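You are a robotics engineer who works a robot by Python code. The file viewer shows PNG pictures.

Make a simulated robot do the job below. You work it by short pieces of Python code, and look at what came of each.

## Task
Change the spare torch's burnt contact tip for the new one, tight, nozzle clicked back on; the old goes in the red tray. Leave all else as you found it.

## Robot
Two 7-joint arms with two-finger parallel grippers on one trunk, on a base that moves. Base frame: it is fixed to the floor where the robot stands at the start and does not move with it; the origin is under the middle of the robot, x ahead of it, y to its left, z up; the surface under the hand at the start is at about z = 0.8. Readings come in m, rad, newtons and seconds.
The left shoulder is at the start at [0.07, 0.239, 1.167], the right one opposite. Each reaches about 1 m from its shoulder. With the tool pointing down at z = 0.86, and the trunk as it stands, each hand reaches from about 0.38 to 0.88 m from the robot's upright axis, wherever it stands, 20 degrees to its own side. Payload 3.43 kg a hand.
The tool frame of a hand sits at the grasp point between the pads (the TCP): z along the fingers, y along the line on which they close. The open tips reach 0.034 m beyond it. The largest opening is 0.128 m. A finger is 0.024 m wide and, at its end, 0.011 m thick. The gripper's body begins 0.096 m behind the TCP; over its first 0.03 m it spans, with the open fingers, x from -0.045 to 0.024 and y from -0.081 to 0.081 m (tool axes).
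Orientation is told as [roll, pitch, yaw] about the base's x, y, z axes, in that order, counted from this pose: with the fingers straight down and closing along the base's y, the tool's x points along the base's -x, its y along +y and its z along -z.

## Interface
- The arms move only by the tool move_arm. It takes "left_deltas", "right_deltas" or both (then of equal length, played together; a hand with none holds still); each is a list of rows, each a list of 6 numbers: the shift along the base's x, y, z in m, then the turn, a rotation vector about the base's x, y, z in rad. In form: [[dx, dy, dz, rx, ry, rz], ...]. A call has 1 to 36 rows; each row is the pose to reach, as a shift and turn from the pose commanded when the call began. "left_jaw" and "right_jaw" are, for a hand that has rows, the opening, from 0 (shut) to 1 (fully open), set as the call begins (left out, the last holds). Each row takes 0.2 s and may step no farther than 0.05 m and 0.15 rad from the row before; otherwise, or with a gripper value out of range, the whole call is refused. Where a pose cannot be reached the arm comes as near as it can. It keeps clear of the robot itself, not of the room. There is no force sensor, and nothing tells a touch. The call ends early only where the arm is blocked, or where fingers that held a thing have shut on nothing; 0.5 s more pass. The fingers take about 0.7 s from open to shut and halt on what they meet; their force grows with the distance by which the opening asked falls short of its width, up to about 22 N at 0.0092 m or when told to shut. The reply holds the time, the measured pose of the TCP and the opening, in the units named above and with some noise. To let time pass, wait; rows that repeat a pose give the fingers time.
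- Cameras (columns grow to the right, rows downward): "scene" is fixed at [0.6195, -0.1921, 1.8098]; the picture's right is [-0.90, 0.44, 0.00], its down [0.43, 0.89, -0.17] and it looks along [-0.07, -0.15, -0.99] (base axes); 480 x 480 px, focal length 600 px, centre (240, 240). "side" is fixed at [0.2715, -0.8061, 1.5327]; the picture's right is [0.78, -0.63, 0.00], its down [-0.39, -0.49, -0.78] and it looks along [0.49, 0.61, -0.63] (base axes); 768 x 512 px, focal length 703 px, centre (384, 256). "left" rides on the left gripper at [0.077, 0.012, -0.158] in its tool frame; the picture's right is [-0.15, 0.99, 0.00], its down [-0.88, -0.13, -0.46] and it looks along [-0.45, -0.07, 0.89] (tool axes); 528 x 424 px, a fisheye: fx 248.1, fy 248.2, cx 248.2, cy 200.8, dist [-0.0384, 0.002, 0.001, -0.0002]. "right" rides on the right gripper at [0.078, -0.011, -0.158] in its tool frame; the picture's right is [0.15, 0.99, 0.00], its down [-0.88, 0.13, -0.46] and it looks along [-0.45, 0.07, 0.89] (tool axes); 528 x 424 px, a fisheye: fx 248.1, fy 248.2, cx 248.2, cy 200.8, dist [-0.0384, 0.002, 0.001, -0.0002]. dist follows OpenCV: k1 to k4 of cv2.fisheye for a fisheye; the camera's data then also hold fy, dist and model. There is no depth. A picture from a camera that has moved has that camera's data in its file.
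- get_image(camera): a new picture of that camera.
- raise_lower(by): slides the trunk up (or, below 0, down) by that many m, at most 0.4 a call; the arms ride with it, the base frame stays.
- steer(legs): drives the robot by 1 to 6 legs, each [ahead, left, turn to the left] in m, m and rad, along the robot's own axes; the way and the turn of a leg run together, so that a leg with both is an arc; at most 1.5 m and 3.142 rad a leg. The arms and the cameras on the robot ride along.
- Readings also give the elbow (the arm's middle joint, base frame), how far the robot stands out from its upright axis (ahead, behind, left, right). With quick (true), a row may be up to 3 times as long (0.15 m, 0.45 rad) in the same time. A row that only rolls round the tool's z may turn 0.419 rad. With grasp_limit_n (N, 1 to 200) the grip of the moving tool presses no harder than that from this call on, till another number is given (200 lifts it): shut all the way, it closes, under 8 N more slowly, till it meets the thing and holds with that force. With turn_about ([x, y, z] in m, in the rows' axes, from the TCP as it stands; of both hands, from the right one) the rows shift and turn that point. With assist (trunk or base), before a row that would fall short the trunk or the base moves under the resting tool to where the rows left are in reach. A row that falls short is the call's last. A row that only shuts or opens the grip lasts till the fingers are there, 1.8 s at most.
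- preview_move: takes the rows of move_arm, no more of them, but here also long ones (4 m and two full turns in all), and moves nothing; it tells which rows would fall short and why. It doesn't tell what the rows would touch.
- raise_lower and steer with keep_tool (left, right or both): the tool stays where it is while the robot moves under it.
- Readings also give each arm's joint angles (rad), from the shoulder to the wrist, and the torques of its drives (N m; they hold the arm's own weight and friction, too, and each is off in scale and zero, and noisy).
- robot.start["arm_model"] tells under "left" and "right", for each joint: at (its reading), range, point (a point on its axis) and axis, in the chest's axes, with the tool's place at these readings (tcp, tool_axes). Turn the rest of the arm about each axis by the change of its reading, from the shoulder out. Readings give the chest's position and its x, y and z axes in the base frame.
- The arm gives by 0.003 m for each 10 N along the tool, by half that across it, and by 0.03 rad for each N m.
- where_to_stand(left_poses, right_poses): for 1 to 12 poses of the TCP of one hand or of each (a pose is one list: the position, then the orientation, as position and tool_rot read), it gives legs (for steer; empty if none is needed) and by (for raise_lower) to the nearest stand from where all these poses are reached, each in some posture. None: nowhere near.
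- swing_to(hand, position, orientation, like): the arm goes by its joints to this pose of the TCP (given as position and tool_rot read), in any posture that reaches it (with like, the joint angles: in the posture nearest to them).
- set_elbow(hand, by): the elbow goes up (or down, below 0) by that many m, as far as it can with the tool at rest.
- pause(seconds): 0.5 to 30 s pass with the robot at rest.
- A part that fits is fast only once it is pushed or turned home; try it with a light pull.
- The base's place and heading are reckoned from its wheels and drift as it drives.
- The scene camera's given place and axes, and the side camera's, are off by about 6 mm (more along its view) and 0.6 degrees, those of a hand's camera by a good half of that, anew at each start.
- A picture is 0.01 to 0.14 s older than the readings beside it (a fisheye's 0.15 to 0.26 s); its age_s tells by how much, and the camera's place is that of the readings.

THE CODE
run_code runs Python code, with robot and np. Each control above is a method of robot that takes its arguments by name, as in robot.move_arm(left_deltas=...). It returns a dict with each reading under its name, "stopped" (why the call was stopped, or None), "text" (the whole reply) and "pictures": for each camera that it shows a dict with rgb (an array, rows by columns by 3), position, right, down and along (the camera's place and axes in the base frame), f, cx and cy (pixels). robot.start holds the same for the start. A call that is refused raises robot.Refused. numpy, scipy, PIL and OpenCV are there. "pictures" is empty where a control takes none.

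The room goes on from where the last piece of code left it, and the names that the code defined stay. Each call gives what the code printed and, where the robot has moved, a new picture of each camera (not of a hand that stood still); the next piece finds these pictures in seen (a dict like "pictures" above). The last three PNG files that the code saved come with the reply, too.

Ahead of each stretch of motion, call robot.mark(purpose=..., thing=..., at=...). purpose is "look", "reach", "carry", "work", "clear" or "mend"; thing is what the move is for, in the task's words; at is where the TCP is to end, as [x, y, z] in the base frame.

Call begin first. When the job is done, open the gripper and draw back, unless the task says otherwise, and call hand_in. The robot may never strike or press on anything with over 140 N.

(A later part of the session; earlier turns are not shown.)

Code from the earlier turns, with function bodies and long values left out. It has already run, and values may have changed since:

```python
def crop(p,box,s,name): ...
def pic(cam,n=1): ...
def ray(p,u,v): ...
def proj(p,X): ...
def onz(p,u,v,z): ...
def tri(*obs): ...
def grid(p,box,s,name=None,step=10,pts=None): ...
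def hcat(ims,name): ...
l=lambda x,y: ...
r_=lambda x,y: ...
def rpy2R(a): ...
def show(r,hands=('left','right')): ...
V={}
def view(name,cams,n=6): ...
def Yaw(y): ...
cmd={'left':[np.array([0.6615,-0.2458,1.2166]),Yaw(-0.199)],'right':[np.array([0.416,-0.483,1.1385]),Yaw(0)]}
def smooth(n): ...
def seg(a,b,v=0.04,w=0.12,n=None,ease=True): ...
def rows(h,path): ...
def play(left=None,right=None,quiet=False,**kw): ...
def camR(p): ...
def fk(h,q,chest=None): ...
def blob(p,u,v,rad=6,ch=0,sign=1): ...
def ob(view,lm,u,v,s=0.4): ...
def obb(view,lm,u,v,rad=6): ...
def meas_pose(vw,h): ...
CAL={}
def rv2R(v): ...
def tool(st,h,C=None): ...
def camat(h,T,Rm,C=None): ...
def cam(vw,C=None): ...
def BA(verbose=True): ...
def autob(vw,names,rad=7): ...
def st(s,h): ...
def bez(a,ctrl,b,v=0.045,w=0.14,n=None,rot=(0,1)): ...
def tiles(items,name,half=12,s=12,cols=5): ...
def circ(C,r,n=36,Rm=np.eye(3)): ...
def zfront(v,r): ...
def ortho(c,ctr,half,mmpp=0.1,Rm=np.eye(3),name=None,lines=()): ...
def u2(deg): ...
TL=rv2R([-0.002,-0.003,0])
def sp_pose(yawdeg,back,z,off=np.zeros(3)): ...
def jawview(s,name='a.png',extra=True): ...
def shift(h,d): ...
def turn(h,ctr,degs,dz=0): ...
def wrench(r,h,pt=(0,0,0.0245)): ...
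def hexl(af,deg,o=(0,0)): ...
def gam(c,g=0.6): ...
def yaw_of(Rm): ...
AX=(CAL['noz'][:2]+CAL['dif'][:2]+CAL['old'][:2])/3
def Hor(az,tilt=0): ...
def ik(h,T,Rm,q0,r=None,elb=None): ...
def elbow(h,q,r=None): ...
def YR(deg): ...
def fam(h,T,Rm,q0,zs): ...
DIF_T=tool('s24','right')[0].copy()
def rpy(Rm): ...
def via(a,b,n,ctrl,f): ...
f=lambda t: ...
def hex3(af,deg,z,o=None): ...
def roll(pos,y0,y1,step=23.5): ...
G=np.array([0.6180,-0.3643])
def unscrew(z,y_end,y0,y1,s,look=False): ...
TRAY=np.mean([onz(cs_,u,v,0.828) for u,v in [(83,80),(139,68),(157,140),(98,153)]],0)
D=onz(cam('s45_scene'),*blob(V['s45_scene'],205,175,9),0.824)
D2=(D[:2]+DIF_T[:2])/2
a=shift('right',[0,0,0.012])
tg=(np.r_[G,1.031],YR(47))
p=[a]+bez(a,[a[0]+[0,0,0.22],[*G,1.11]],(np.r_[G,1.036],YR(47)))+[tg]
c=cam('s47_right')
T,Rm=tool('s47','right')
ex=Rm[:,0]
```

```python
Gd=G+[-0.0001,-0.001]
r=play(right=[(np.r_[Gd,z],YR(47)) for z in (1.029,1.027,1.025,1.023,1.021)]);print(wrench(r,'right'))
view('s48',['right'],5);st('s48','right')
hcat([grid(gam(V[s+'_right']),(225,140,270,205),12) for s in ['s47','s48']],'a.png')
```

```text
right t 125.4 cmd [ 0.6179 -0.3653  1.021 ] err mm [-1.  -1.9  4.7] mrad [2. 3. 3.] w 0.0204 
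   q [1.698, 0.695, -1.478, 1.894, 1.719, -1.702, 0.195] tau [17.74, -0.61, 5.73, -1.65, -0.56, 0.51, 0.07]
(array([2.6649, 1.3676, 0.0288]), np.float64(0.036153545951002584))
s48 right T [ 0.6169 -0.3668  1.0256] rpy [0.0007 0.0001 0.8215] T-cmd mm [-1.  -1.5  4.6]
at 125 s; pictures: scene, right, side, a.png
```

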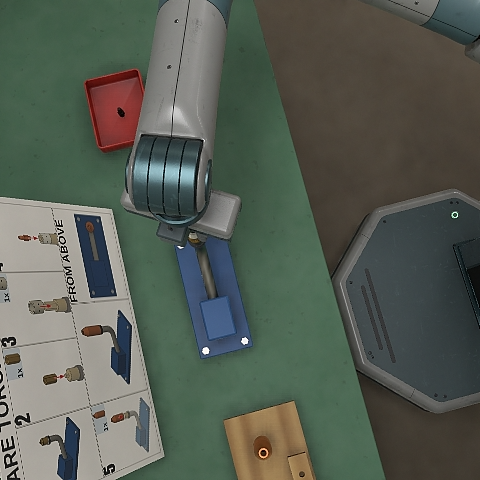

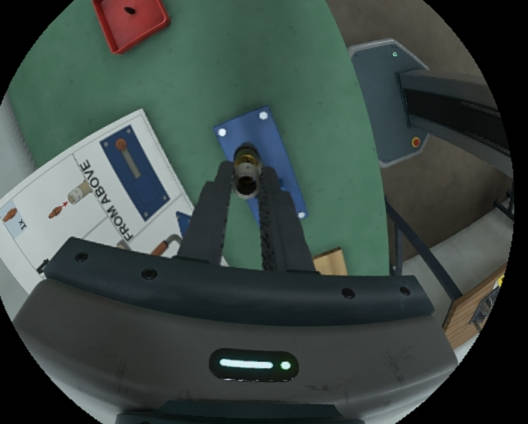

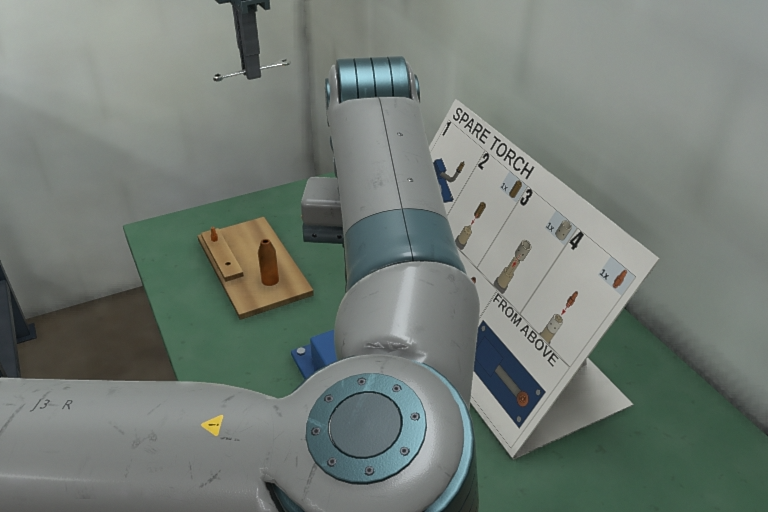

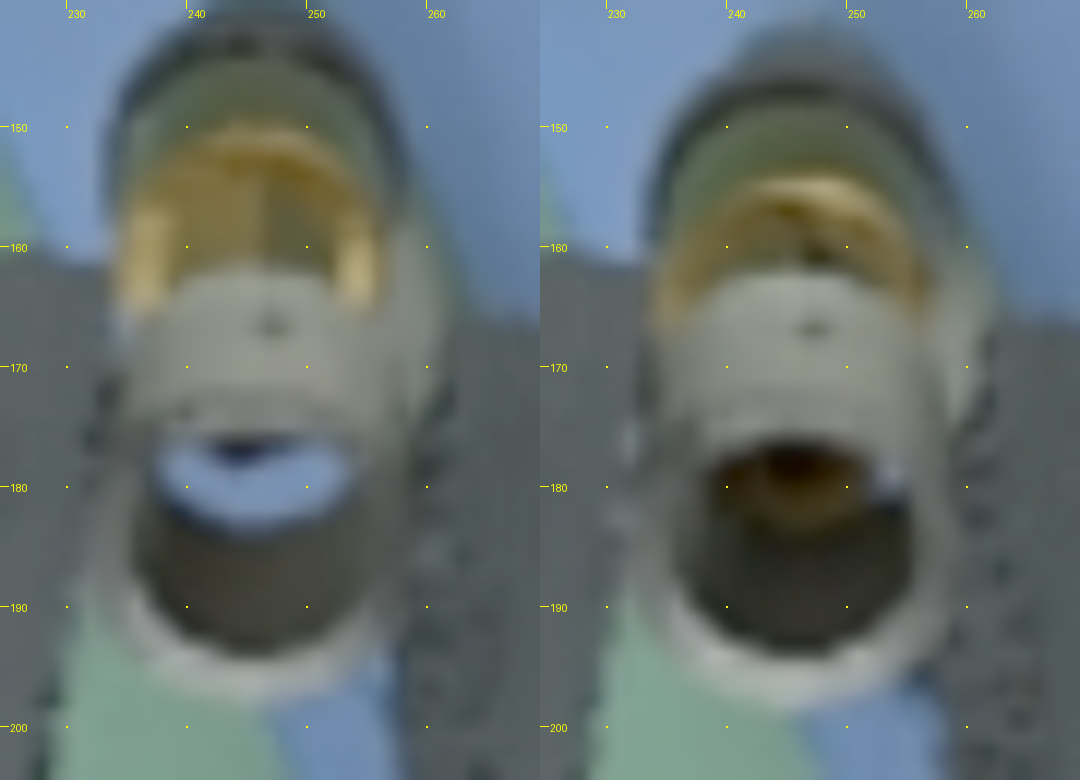

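```python
Gd=G+[0.0003,-0.0003]
r=play(right=[(np.r_[Gd,z],YR(47)) for z in (1.025,1.025,1.0235)]);print(wrench(r,'right'))
view('s49',['right'],5);st('s49','right')
hcat([grid(gam(V[s+'_right']),(225,140,270,205),12) for s in ['s48','s49']],'a.png')
```

```text
right t 126.7 cmd [ 0.6183 -0.3646  1.0235] err mm [ 1.1  0.1 -0.5] mrad [-2.  1.  2.] w 0.0203 
   q [1.698, 0.691, -1.48, 1.897, 1.712, -1.702, 0.201] tau [21.73, 1.2, 8.73, -0.8, -0.2, -0.07, 0.14]
(array([ 0.2767,  0.2315, -0.0412]), np.float64(-0.04072371159967539))
s49 right T [ 0.6192 -0.365   1.0233] rpy [-0.004   0.0018  0.8211] T-cmd mm [ 0.9 -0.4 -0.2]
at 127 s; pictures: scene, side, a.png
```

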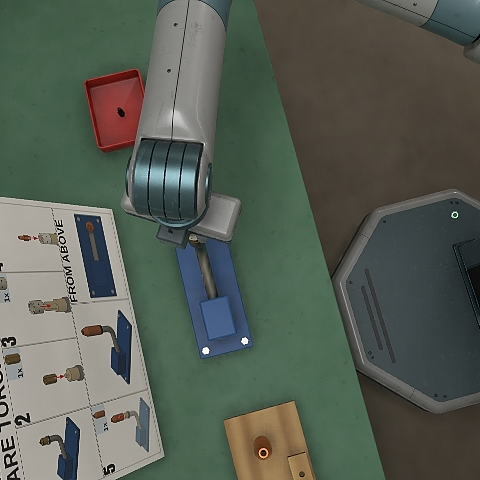

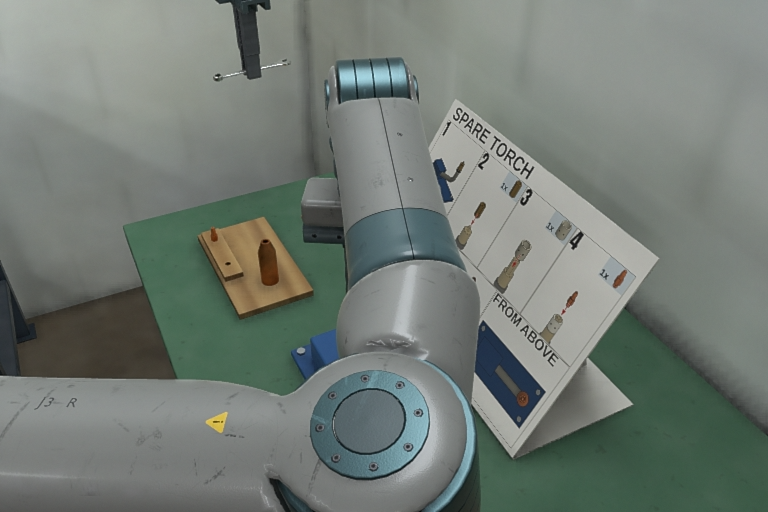

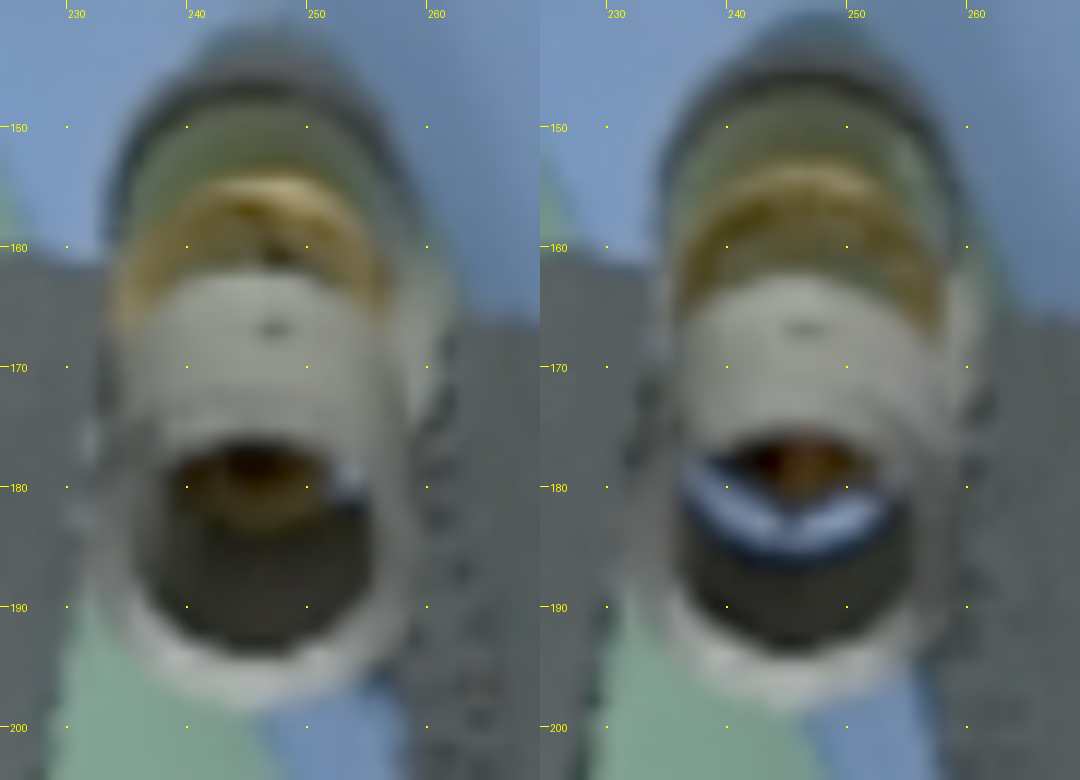

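```python
Gd=G+[0.0,-0.0002]
r=play(right=[(np.r_[Gd,z],YR(47)) for z in (1.0215,1.019,1.017)]);print(wrench(r,'right'))
view('s50',['right'],5);st('s50','right')
hcat([grid(gam(V[s+'_right']),(225,140,270,205),12) for s in ['s49','s50']],'a.png')
```

```text
right t 127.7 cmd [ 0.618  -0.3645  1.017 ] err mm [ 0.4 -0.4 -0.4] mrad [-2.  1.  2.] w 0.0203 
   q [1.688, 0.693, -1.484, 1.902, 1.702, -1.695, 0.202] tau [21.75, 0.94, 8.57, -1.39, -0.25, -0.09, 0.15]
(array([ 0.3986,  0.0677, -0.0513]), np.float64(-0.05084757006265634))
s50 right T [ 0.6184 -0.3646  1.017 ] rpy [-0.0043  0.002   0.8219] T-cmd mm [ 0.4 -0.1 -0. ]
at 128 s; pictures: scene, right, side, a.png
```

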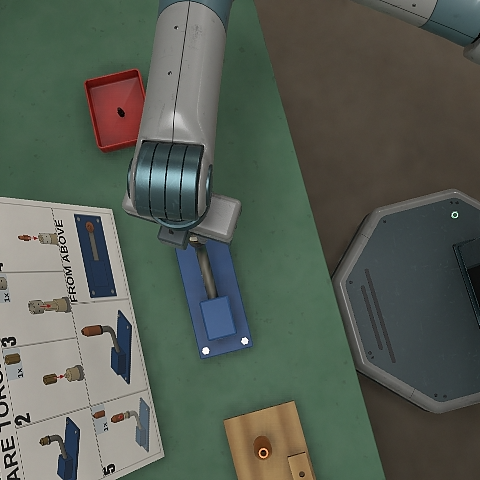

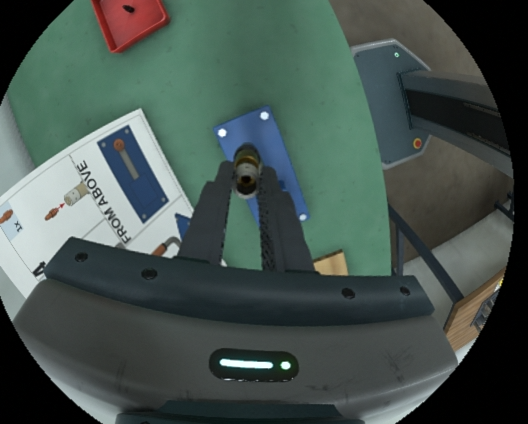

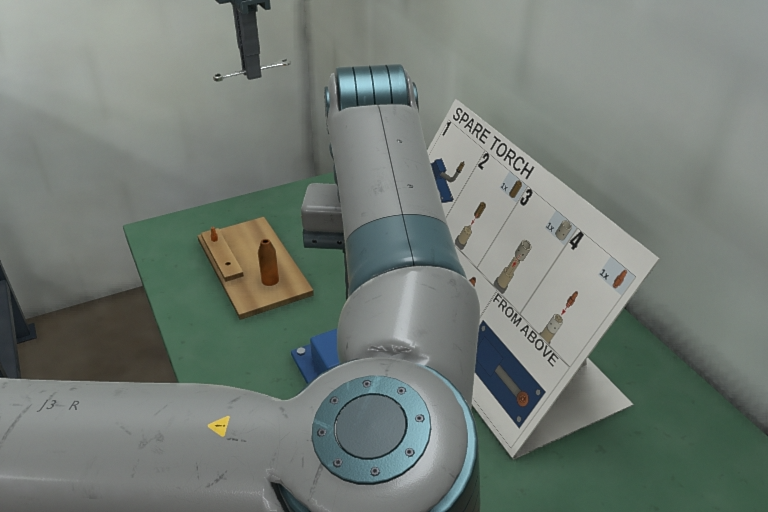

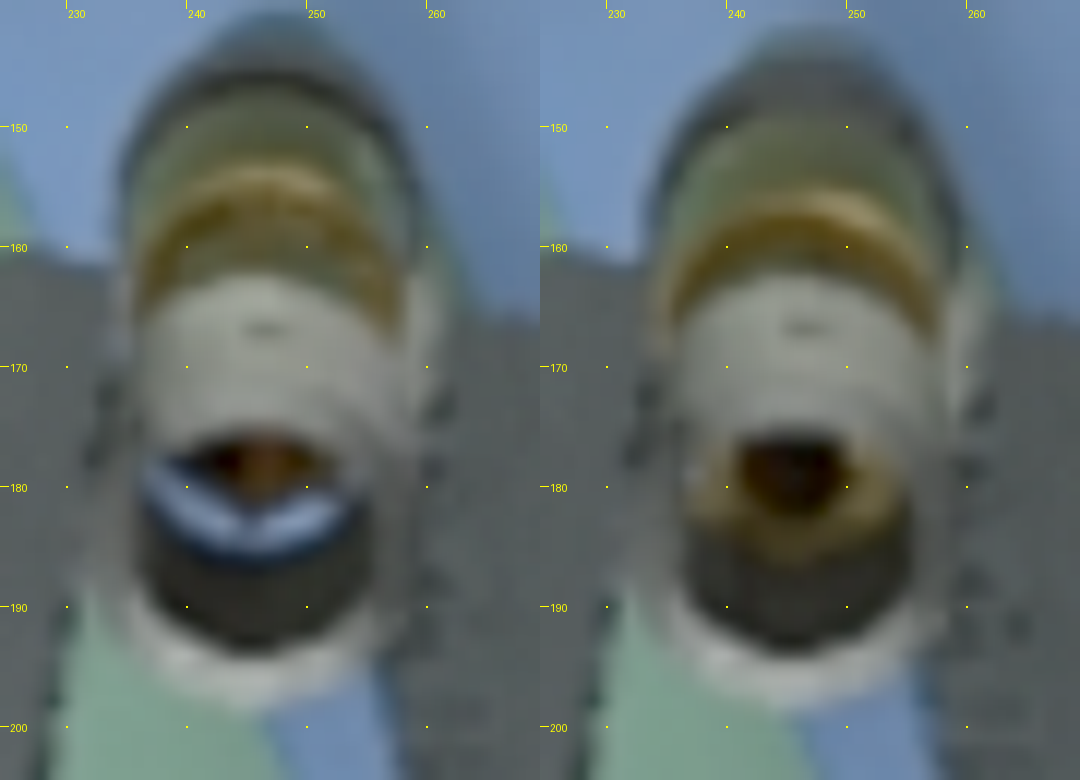

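```python
r=play(right=[(np.r_[Gd,z],YR(47)) for z in (1.012,1.006,1.001,0.998,0.9955)]);print(wrench(r,'right'))
view('s51',['right'],5);st('s51','right')
hcat([grid(gam(V[s+'_right']),(225,140,270,205),12) for s in ['s21','s51']],'a.png')
N=CAL['new'];print(N)
hcat([ortho(gam(cam(k),.8),[N[0],N[1],z],0.012,0.06) for k,z in [('s8_left',.8215),('s9_left',.8215),('s8_left',.831),('s9_left',.831)]],'b.png')
tiles([(k,*proj(cam(k),N)) for k in ['s45_side','s33_left']],'c.png',half=16,s=16)
```

```text
right t 128.9 cmd [ 0.618  -0.3645  0.9955] err mm [-0.3  0.   5.4] mrad [-4. -2.  1.] w 0.0203 
   q [1.66, 0.695, -1.492, 1.913, 1.672, -1.676, 0.206] tau [17.67, 0.19, 4.63, -0.62, -0.02, -0.04, 0.07]
(array([-0.2346,  0.6727,  0.0288]), np.float64(0.028624042913093294))
s51 right T [ 0.618  -0.3654  1.0011] rpy [-0.008   0.0012  0.82  ] T-cmd mm [-0.  -0.9  5.6]
[0.6437 0.0973 0.8449]
at 129 s; pictures: scene, right, side, a.png, b.png, c.png
```

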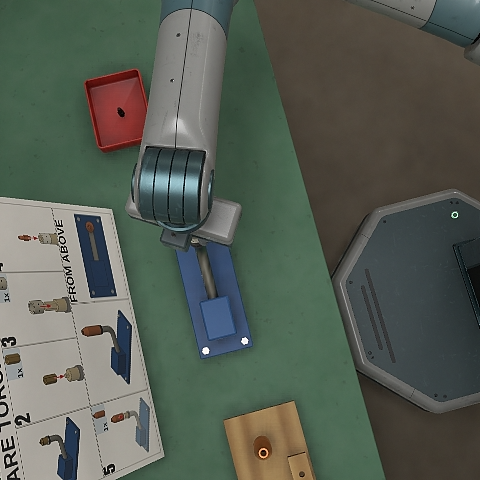

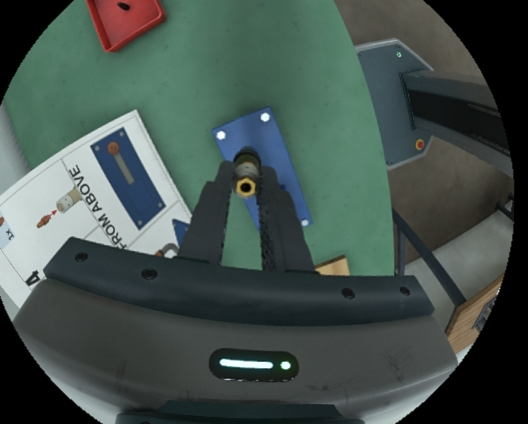

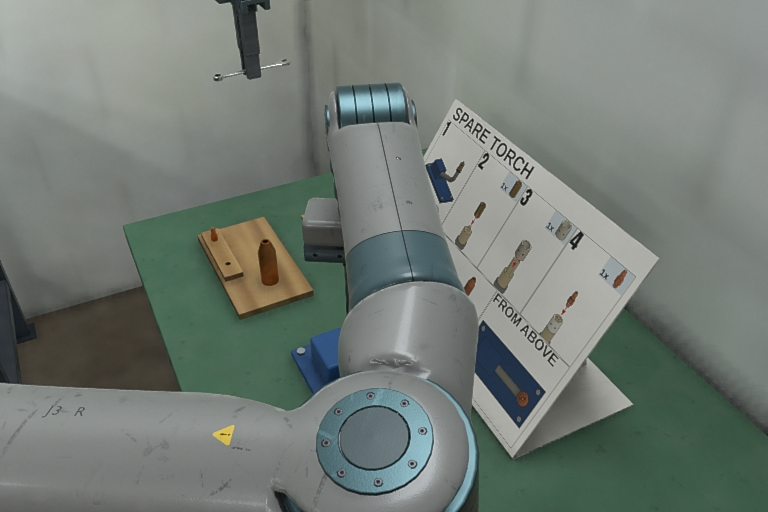

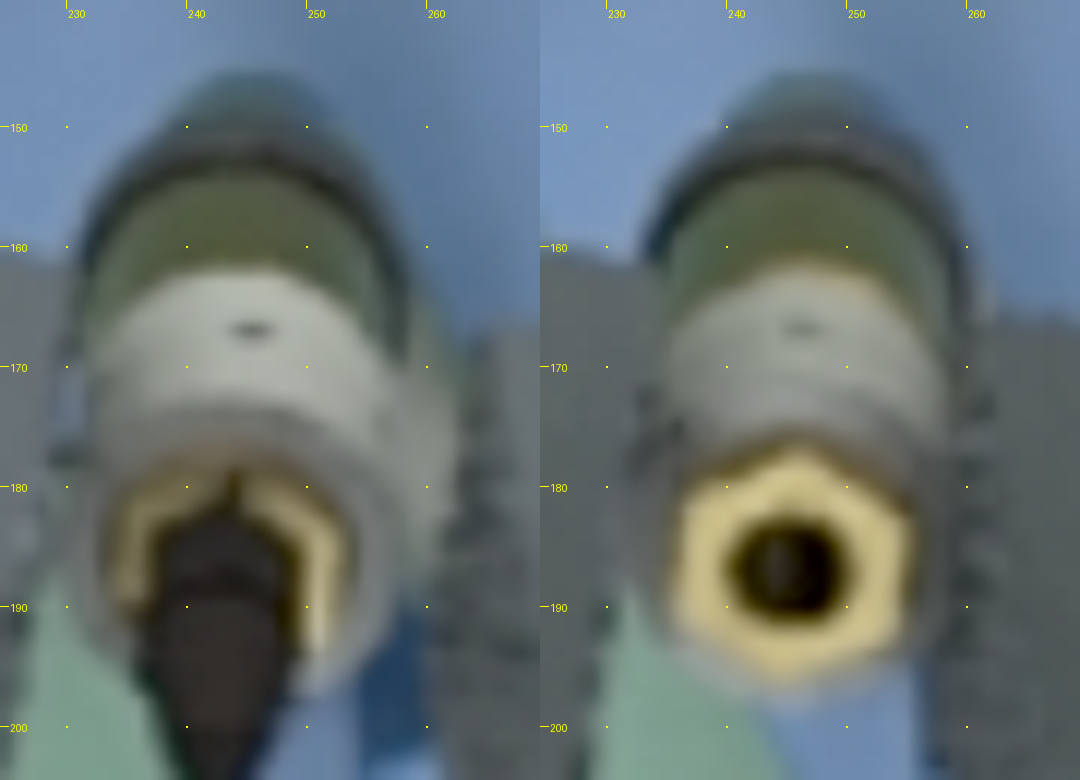

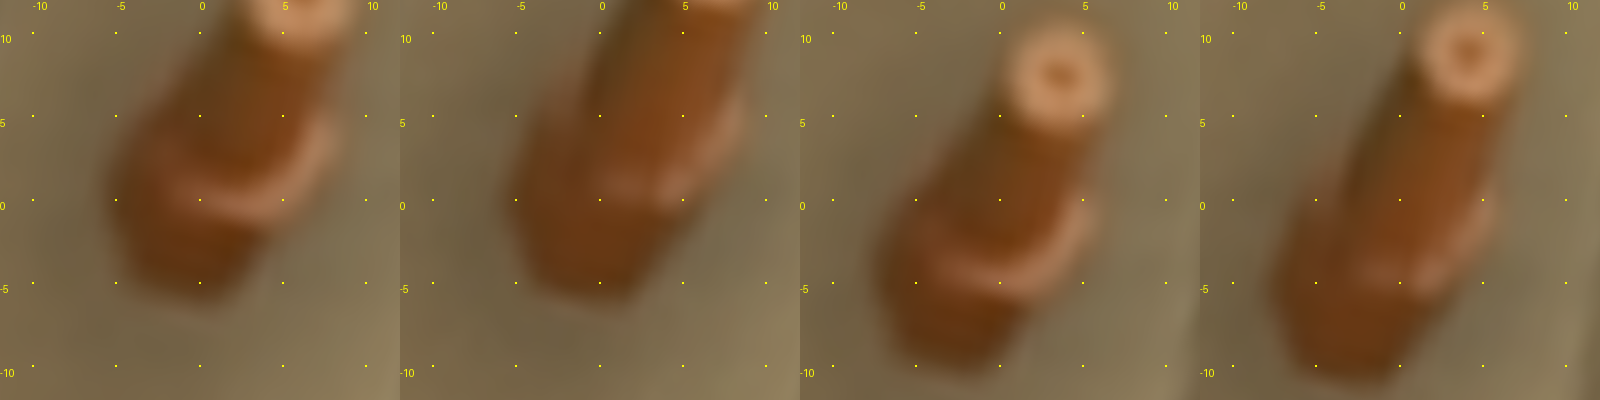

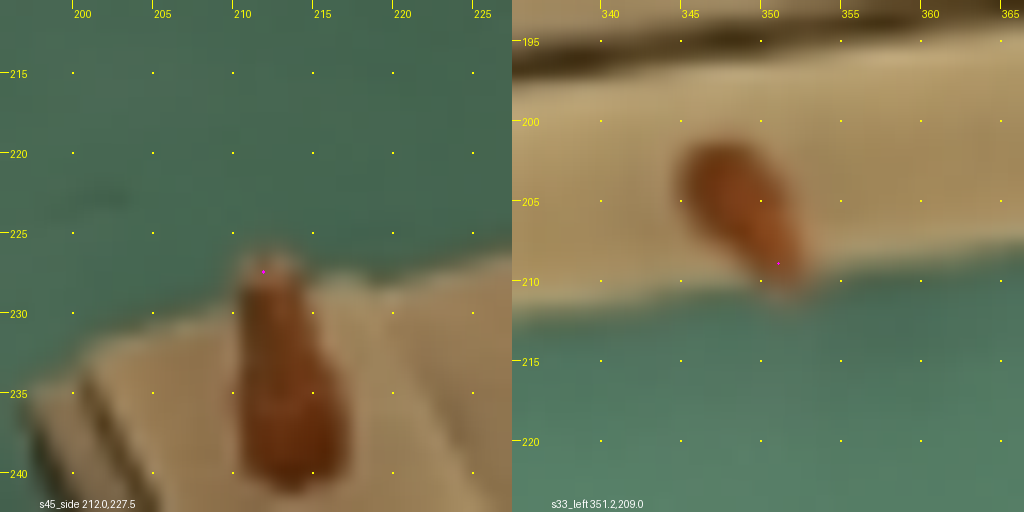

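```python
robot.mark(purpose='clear',thing='diffuser',at=[*AX,1.035])
r=play(right=[(np.r_[Gd,1.0],YR(47))],right_jaw=0.24)
ob('s45_side','new',212.4,227.3,.4);BA(False);N=CAL['new']
robot.mark(purpose='reach',thing='new contact tip',at=[N[0],N[1],0.8575])
a=(np.r_[Gd,1.032],YR(47))
p=[(np.r_[Gd,1.012],YR(47)),a]+bez(a,[[*Gd,1.07],[N[0],N[1],1.03]],(np.r_[N[:2],0.868],YR(107)))+[(np.r_[N[:2],0.861],YR(107))]
print(len(p),robot.preview_move(right_deltas=rows('right',p))['text']);print([x[0].round(3).tolist() for x in p])
```

```text
right t 129.9 cmd [ 0.618  -0.3645  1.    ] err mm [-0.3  1.   0.1] mrad [-4. -1.  1.] w 0.0304 
   q [1.658, 0.693, -1.492, 1.911, 1.672, -1.676, 0.206] tau [22.32, 0.63, 8.66, -1.18, -0.16, -0.18, 0.06]
20 every row is in reach
[[0.618, -0.364, 1.012], [0.618, -0.364, 1.032], [0.618, -0.357, 1.039], [0.619, -0.34, 1.043], [0.621, -0.315, 1.045], [0.623, -0.284, 1.045], [0.624, -0.248, 1.043], [0.627, -0.209, 1.038], [0.629, -0.168, 1.032], [0.631, -0.125, 1.023], [0.634, -0.083, 1.012], [0.636, -0.041, 0.998], [0.638, -0.003, 0.982], [0.64, 0.032, 0.963], [0.642, 0.06, 0.942], [0.643, 0.081, 0.919], [0.643, 0.092, 0.896], [0.644, 0.096, 0.879], [0.644, 0.097, 0.868], [0.644, 0.097, 0.861]]
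at 130 s; pictures: scene, right, side
```

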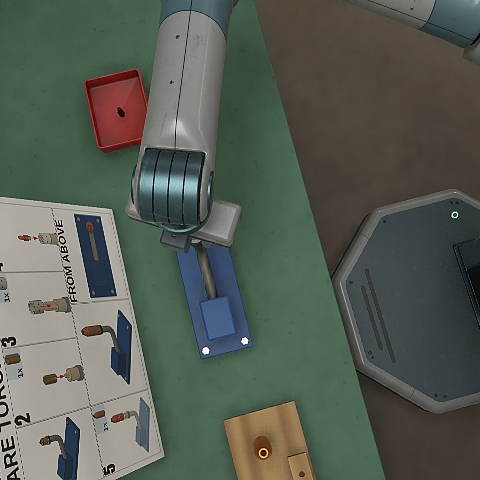

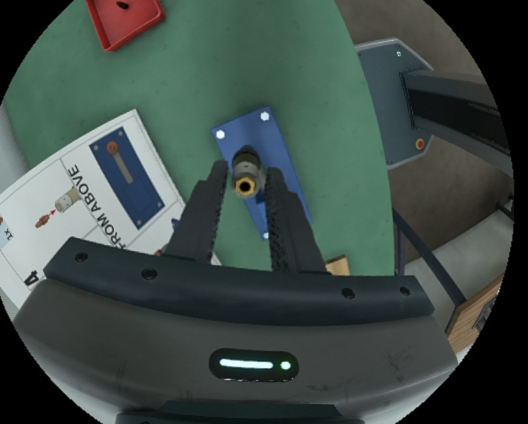

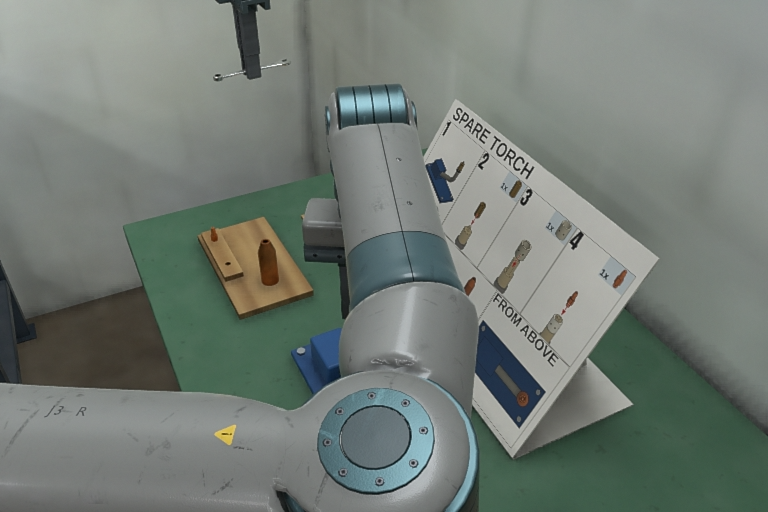

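```python
view('s52',['right'],4)
r=play(right=p,right_jaw=0.22);print(r['right_elbow'])
view('s53',['right','left','side'],6);st('s53','right')
c=cam('s53_right')
hcat([grid(gam(c,.8),(220,140,275,205),11,pts=proj(c,np.r_[hex3(9.5,47,.8215,N),[N]])),grid(V['s53_side'],(185,195,245,260),11)],'a.png')
hcat([grid(gam(V[s+'_side']),(356,315,390,378),13) for s in ['s8','s53']],'b.png')
```

```text
right t 134.5 cmd [0.6437 0.0971 0.861 ] err mm [-1.1  0.8 -0.2] mrad [ 2.  1. -5.] w 0.0275 
   q [1.478, -0.342, -1.648, 1.213, 1.501, -1.494, -0.499] tau [22.18, -0.61, 7.86, 0.52, -0.18, -0.04, 0.1]
[0.5381, -0.2257, 1.1286]
s53 right T [0.6427 0.0981 0.8605] rpy [-0.0021  0.0004  1.8623] T-cmd mm [-1.1  1.  -0.5]
at 135 s; pictures: scene, right, side, a.png, b.png
```

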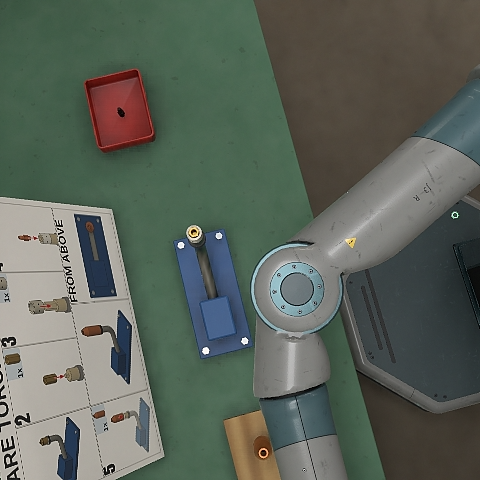

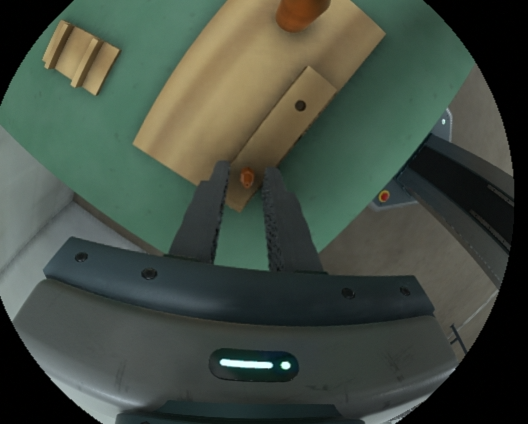

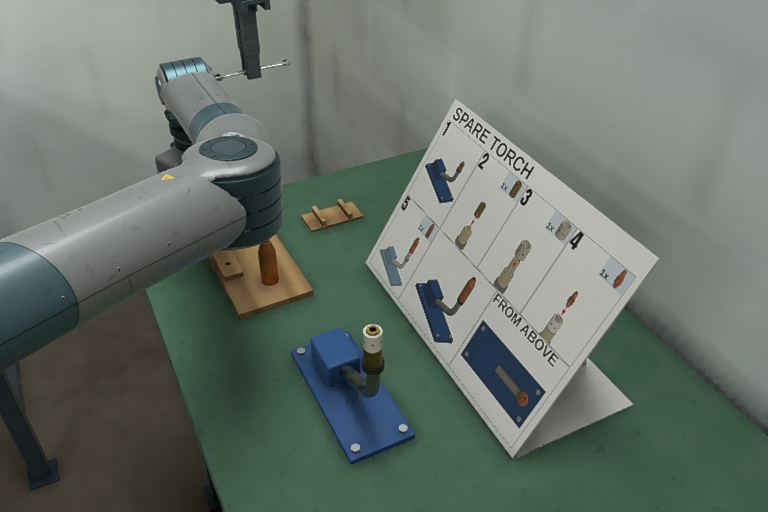

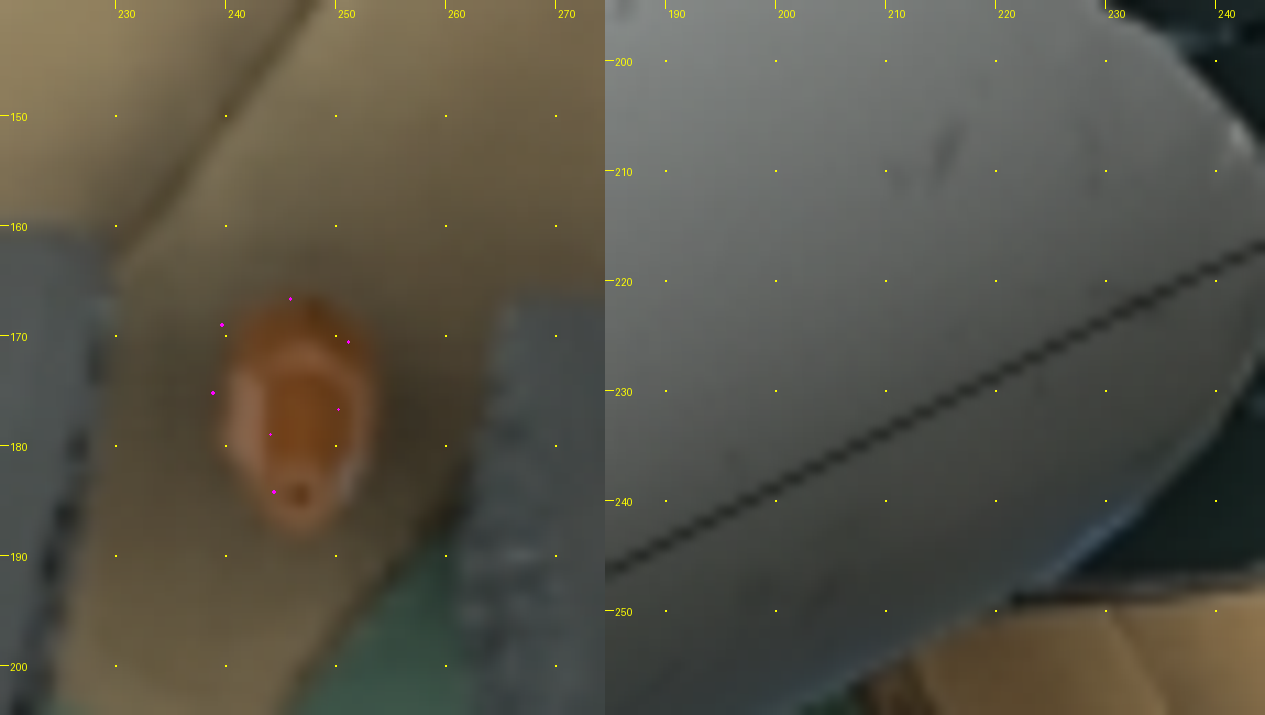

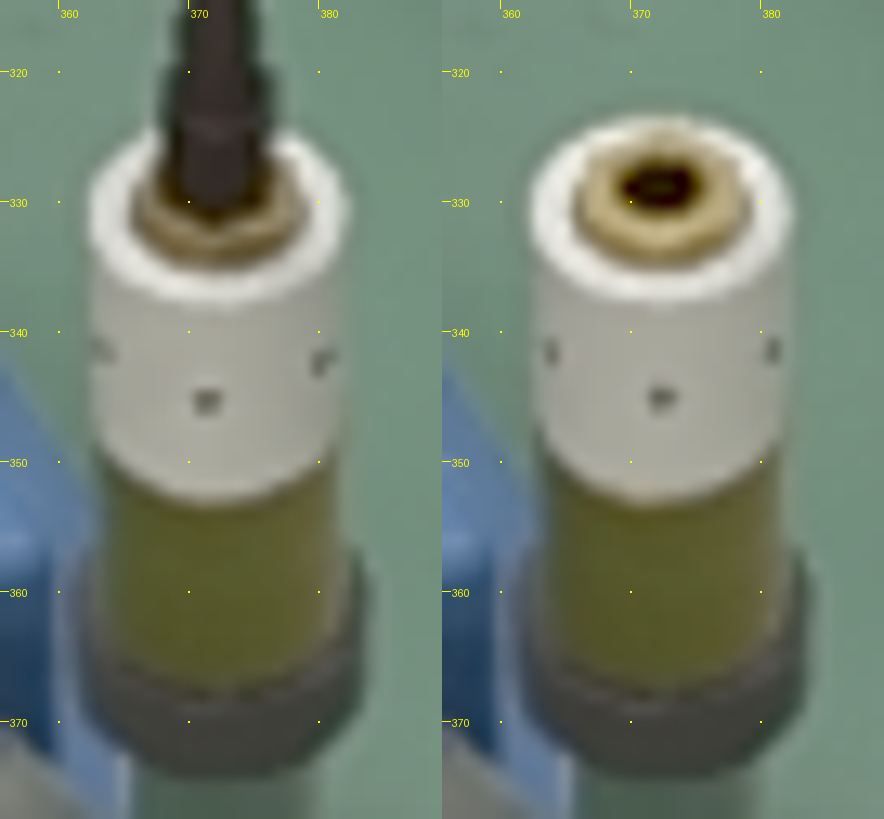

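```python
ob('s53_right','new',246.7,184.4,.25)
ob('s53_right','hole',*blob(V['s53_right'],300,105,8,sign=-1),.25)
tiles([('s53_right',*proj(c,CAL[k])) for k in ['hole','c0','c2','r0','r1']],'a.png')
cl=cam('s53_left');T,Rm=tool('s53','right')
grid(cl,(320,170,400,250),10,'b.png',pts=proj(cl,[N]+[T+Rm@[x,y,.034] for x in(-.0115,.0115) for y in (-.0143,.0143)]))
BA(False);st('s53','right');T,Rm=tool('s53','right');print((CAL['new']-T)@Rm*1e3,CAL['new'],CAL['hole'])
```

```text
s53 right T [0.6431 0.0981 0.8606] rpy [-0.0021  0.0005  1.8624] T-cmd mm [-0.6  1.  -0.4]
[ 1.8853  0.7696 13.7743] [0.6429 0.0961 0.8469] [0.6298 0.0274 0.8219]
at 135 s; pictures: a.png, b.png
```

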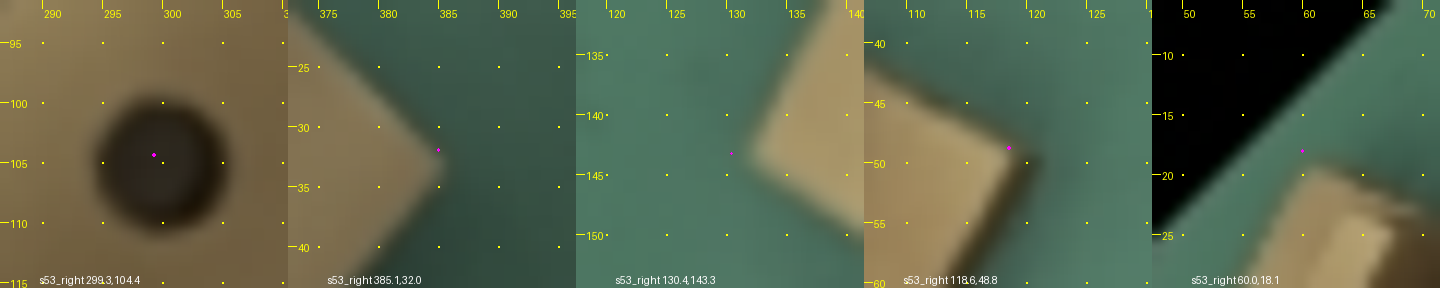

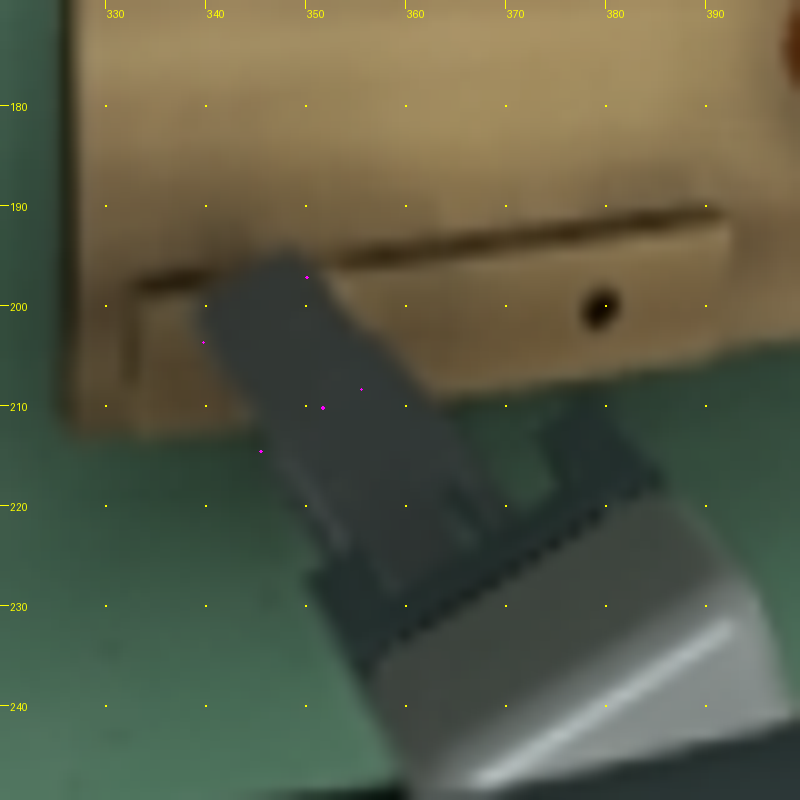

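```python
ob('s53_right','c0',385.9,33.5,.4);ob('s53_right','c2',131.6,143.7,.4);BA(False)
T,Rm=tool('s53','right');rel=(CAL['new']-T)@Rm;print(rel*1e3)
d=Rm@[rel[0],rel[1],0.0025]
r=play(right=[shift('right',d)]*2,right_jaw=0.14)
view('s54',['right'],6);st('s54','right')
c=cam('s54_right');T,Rm=tool('s54','right')
hcat([grid(gam(c,.8),(225,150,270,200),14,pts=proj(c,[T+Rm@[0,0,z] for z in (0.0113,0.036)]))],'a.png')
```

```text
[ 1.749   0.7879 14.0457]
right t 135.2 cmd [0.6435 0.0952 0.8585] err mm [-1.   1.1  0.2] mrad [1. 3. 3.] w 0.0184 
   q [1.475, -0.337, -1.651, 1.218, 1.499, -1.492, -0.508] tau [22.02, 0.1, 7.49, 0.18, -0.13, -0.22, 0.08]
s54 right T [0.6429 0.0963 0.8586] rpy [-0.0005 -0.0001  1.8701] T-cmd mm [-0.6  1.1  0.1]
at 135 s; pictures: scene, right, side, a.png
```

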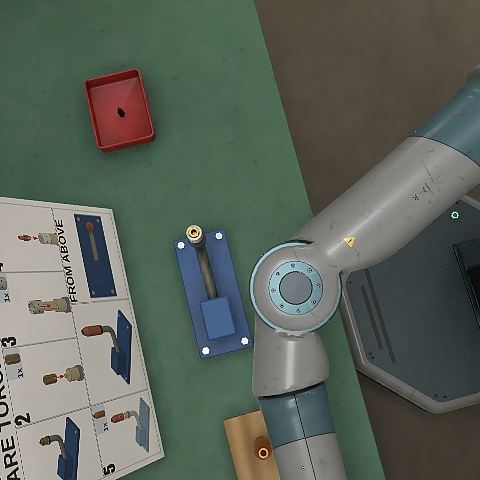

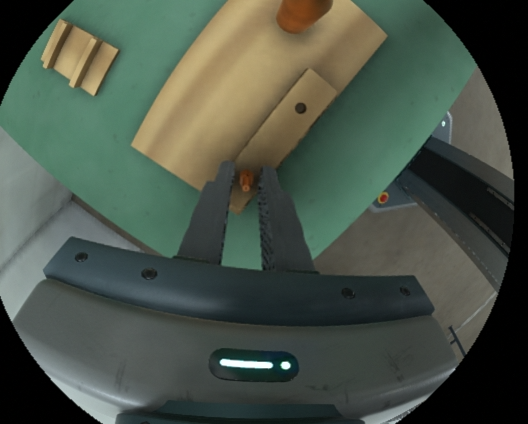

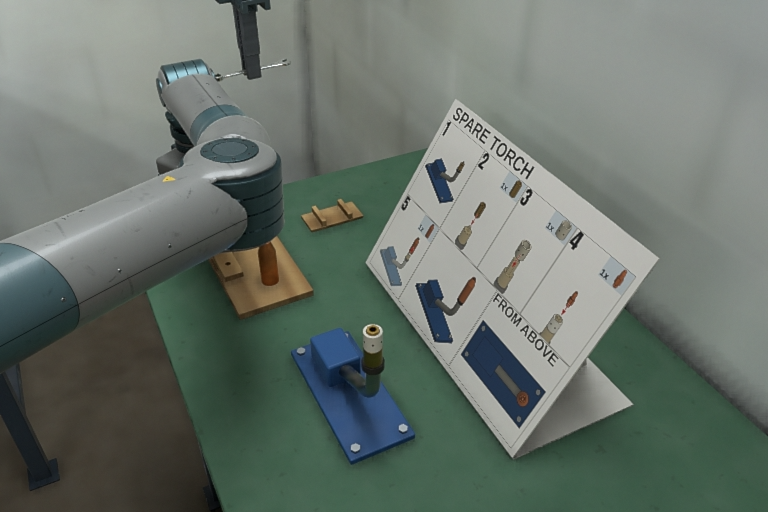

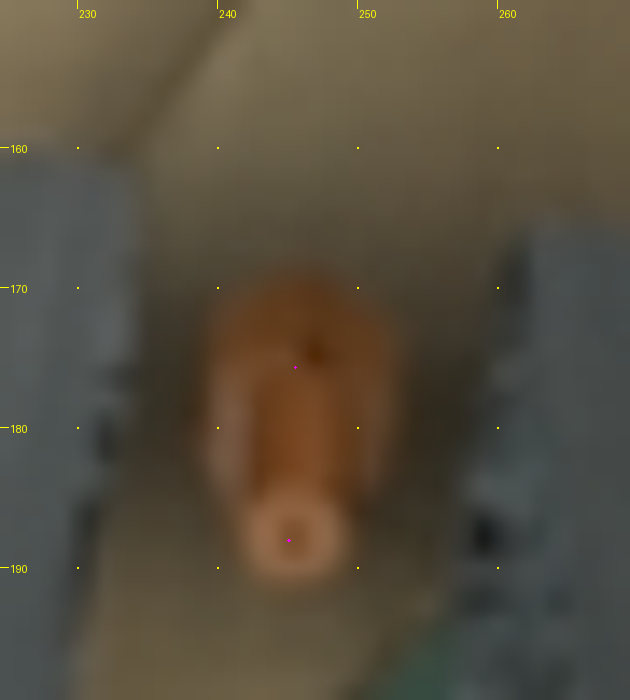

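```python
r=play(right=[shift('right',[0,0,0])],right_jaw=0,grasp_limit_n=200)
view('s55',['right'],4)
robot.mark(purpose='carry',thing='new contact tip',at=[*AX,1.029])
r=play(right=[shift('right',[0,0,d]) for d in (0.004,0.011,0.024)])
view('s56',['right'],4)
hcat([grid(gam(V[s+'_right'],.8),(225,150,270,200),11) for s in ['s54','s55','s56']],'a.png')
a=cmd['right']
rp=bez(a,[[a[0][0],a[0][1],1.04],[*G,1.09]],(np.r_[G,1.04],YR(224)),w=0.145)+[(np.r_[G,1.037],YR(224))]
LW=(np.array([0.60,-0.11,1.04]),TL@Yaw(np.radians(160)))
lp=[tuple(cmd['left'])]*9+bez(cmd['left'],[],LW,n=len(rp)-9+1)
print(len(rp),robot.preview_move(right_deltas=rows('right',rp+rp[-1:]),left_deltas=rows('left',lp))['text'])
print([round(np.linalg.norm(x[0][:2]-y[0][:2]),2) for x,y in zip(rp,lp)])
```

```text
right t 135.8 cmd [0.6435 0.0952 0.8585] err mm [ 0.3 -0.1 -1.5] mrad [0. 5. 3.] w 0.0086 
   q [1.475, -0.339, -1.651, 1.213, 1.499, -1.494, -0.511] tau [22.81, -0.55, 8.11, 0.53, -0.2, -0.19, 0.06]
right t 136.9 cmd [0.6435 0.0952 0.8825] err mm [ 1.1 -0.1  0. ] mrad [-1.  2.  3.] w 0.0086 
   q [1.517, -0.335, -1.635, 1.225, 1.536, -1.51, -0.506] tau [23.15, 0.15, 7.93, -0.07, -0.1, -0.21, 0.07]
21 every row is in reach
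[np.float64(0.22), np.float64(0.22), np.float64(0.23), np.float64(0.24), np.float64(0.25), np.float64(0.27), np.float64(0.3), np.float64(0.32), np.float64(0.35), np.float64(0.37), np.float64(0.39), np.float64(0.39), np.float64(0.39), np.float64(0.38), np.float64(0.37), np.float64(0.36), np.float64(0.34), np.float64(0.32), np.float64(0.3), np.float64(0.28), np.float64(0.26)]
at 137 s; pictures: scene, right, side, a.png
```

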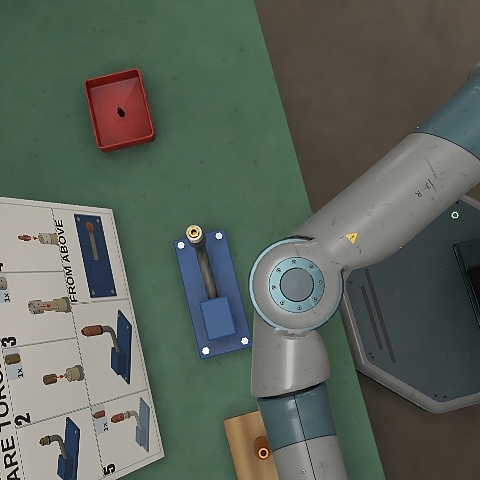

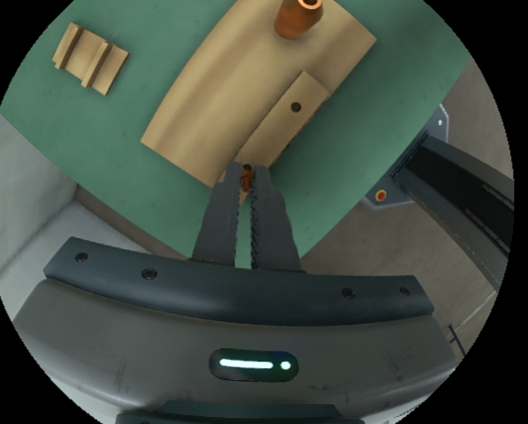

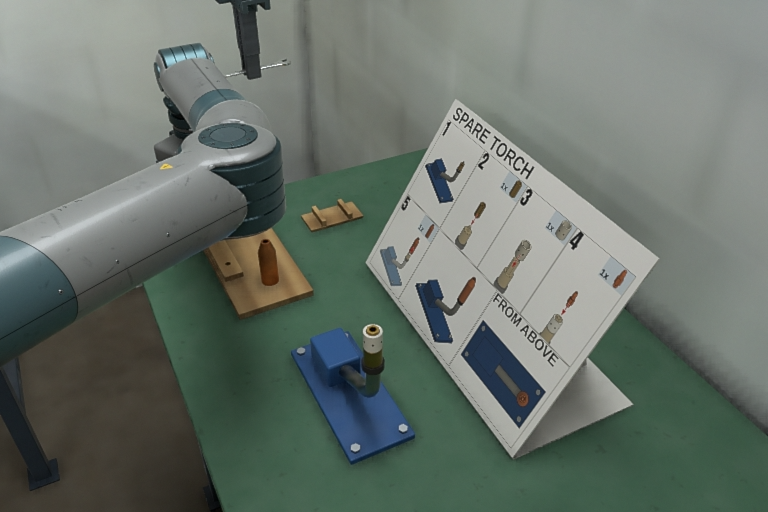

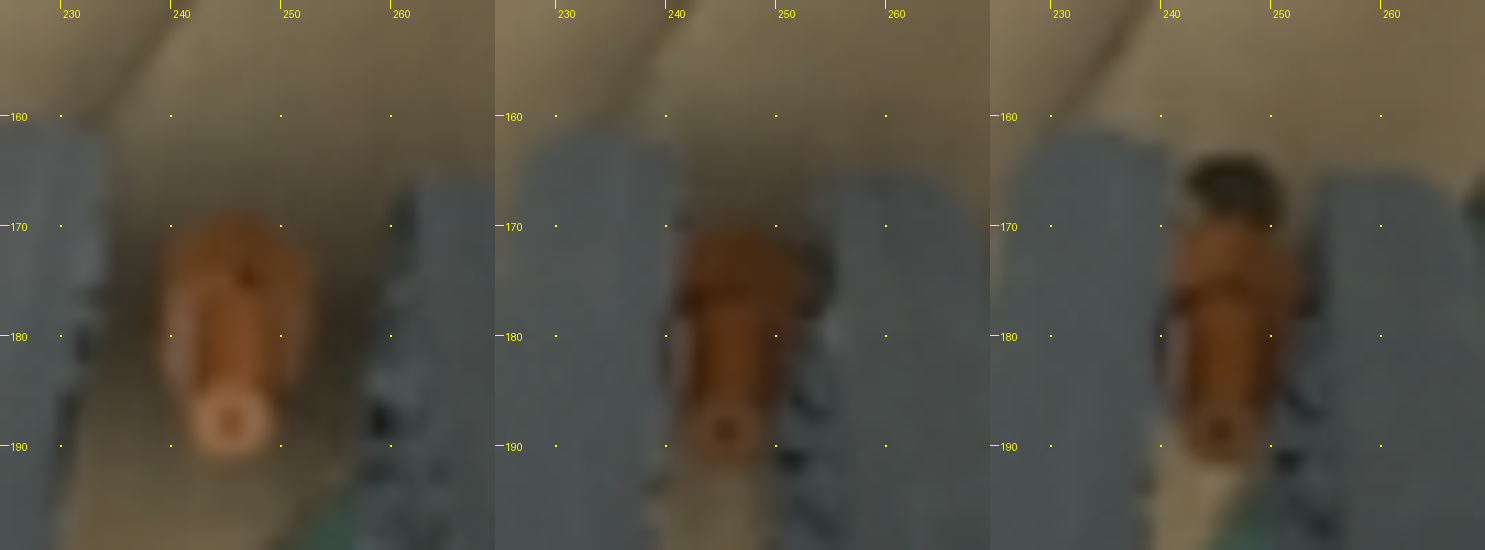

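```python
r=play(right=rp,left=lp);print(r['right_elbow'])
view('s57',['right','left'],8);autob('s57_right',['b2','b3','b4']);autob('s57_left',['b3','b4']);BA(False);st('s57','right')
c=cam('s57_right');cl=cam('s57_left');T,Rm=tool('s57','right')
def ins(s,name='a.png'):
    c=cam(s+'_right');cl=cam(s+'_left');T,Rm=tool(s,'right');u,v=proj(cl,[*AX,.99]).astype(int)
    hcat([grid(gam(c,.8),(228,140,264,196),13,pts=proj(c,np.r_[circ([*AX,.9832],.011),[[*AX,.9868]],[T+Rm@[0,0,z] for z in (0.0105,0.043)]])),
      grid(gam(cl,.8),(u-25,v-22,u+25,v+22),16,pts=proj(cl,[[*AX,.9868]]+[T+Rm@[0,0,z] for z in (0.0355,0.043)]))],name)
ins('s57')
grid(gam(V['s46_right']),(35,75,80,108),16,'b.png')
```

```text
left t 142.3 cmd [ 0.6  -0.11  1.04] err mm [-0.3  1.6  2.9] mrad [2. 1. 8.] w 0.0098 
   q [2.009, 0.44, -1.787, 2.005, -1.225, 1.389, 1.346] tau [33.46, 2.35, 9.93, -4.54, -0.08, -0.03, 0.1]
right t 142.3 cmd [ 0.618  -0.3643  1.037 ] err mm [-0.4 -1.   0.3] mrad [-1.  5. -4.] w 0.0086 
   q [1.662, 0.681, -1.389, 1.885, 1.71, -1.775, -2.878] tau [22.12, -0.47, 9.14, -0.91, -0.3, -0.09, 0.07]
[0.413, -0.6273, 1.2021]
s57 right T [ 0.6179 -0.3661  1.038 ] rpy [ 0.0002 -0.0017 -2.379 ] T-cmd mm [-0.1 -1.8  1. ]
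at 142 s; pictures: scene, right, left, side, a.png, b.png
```

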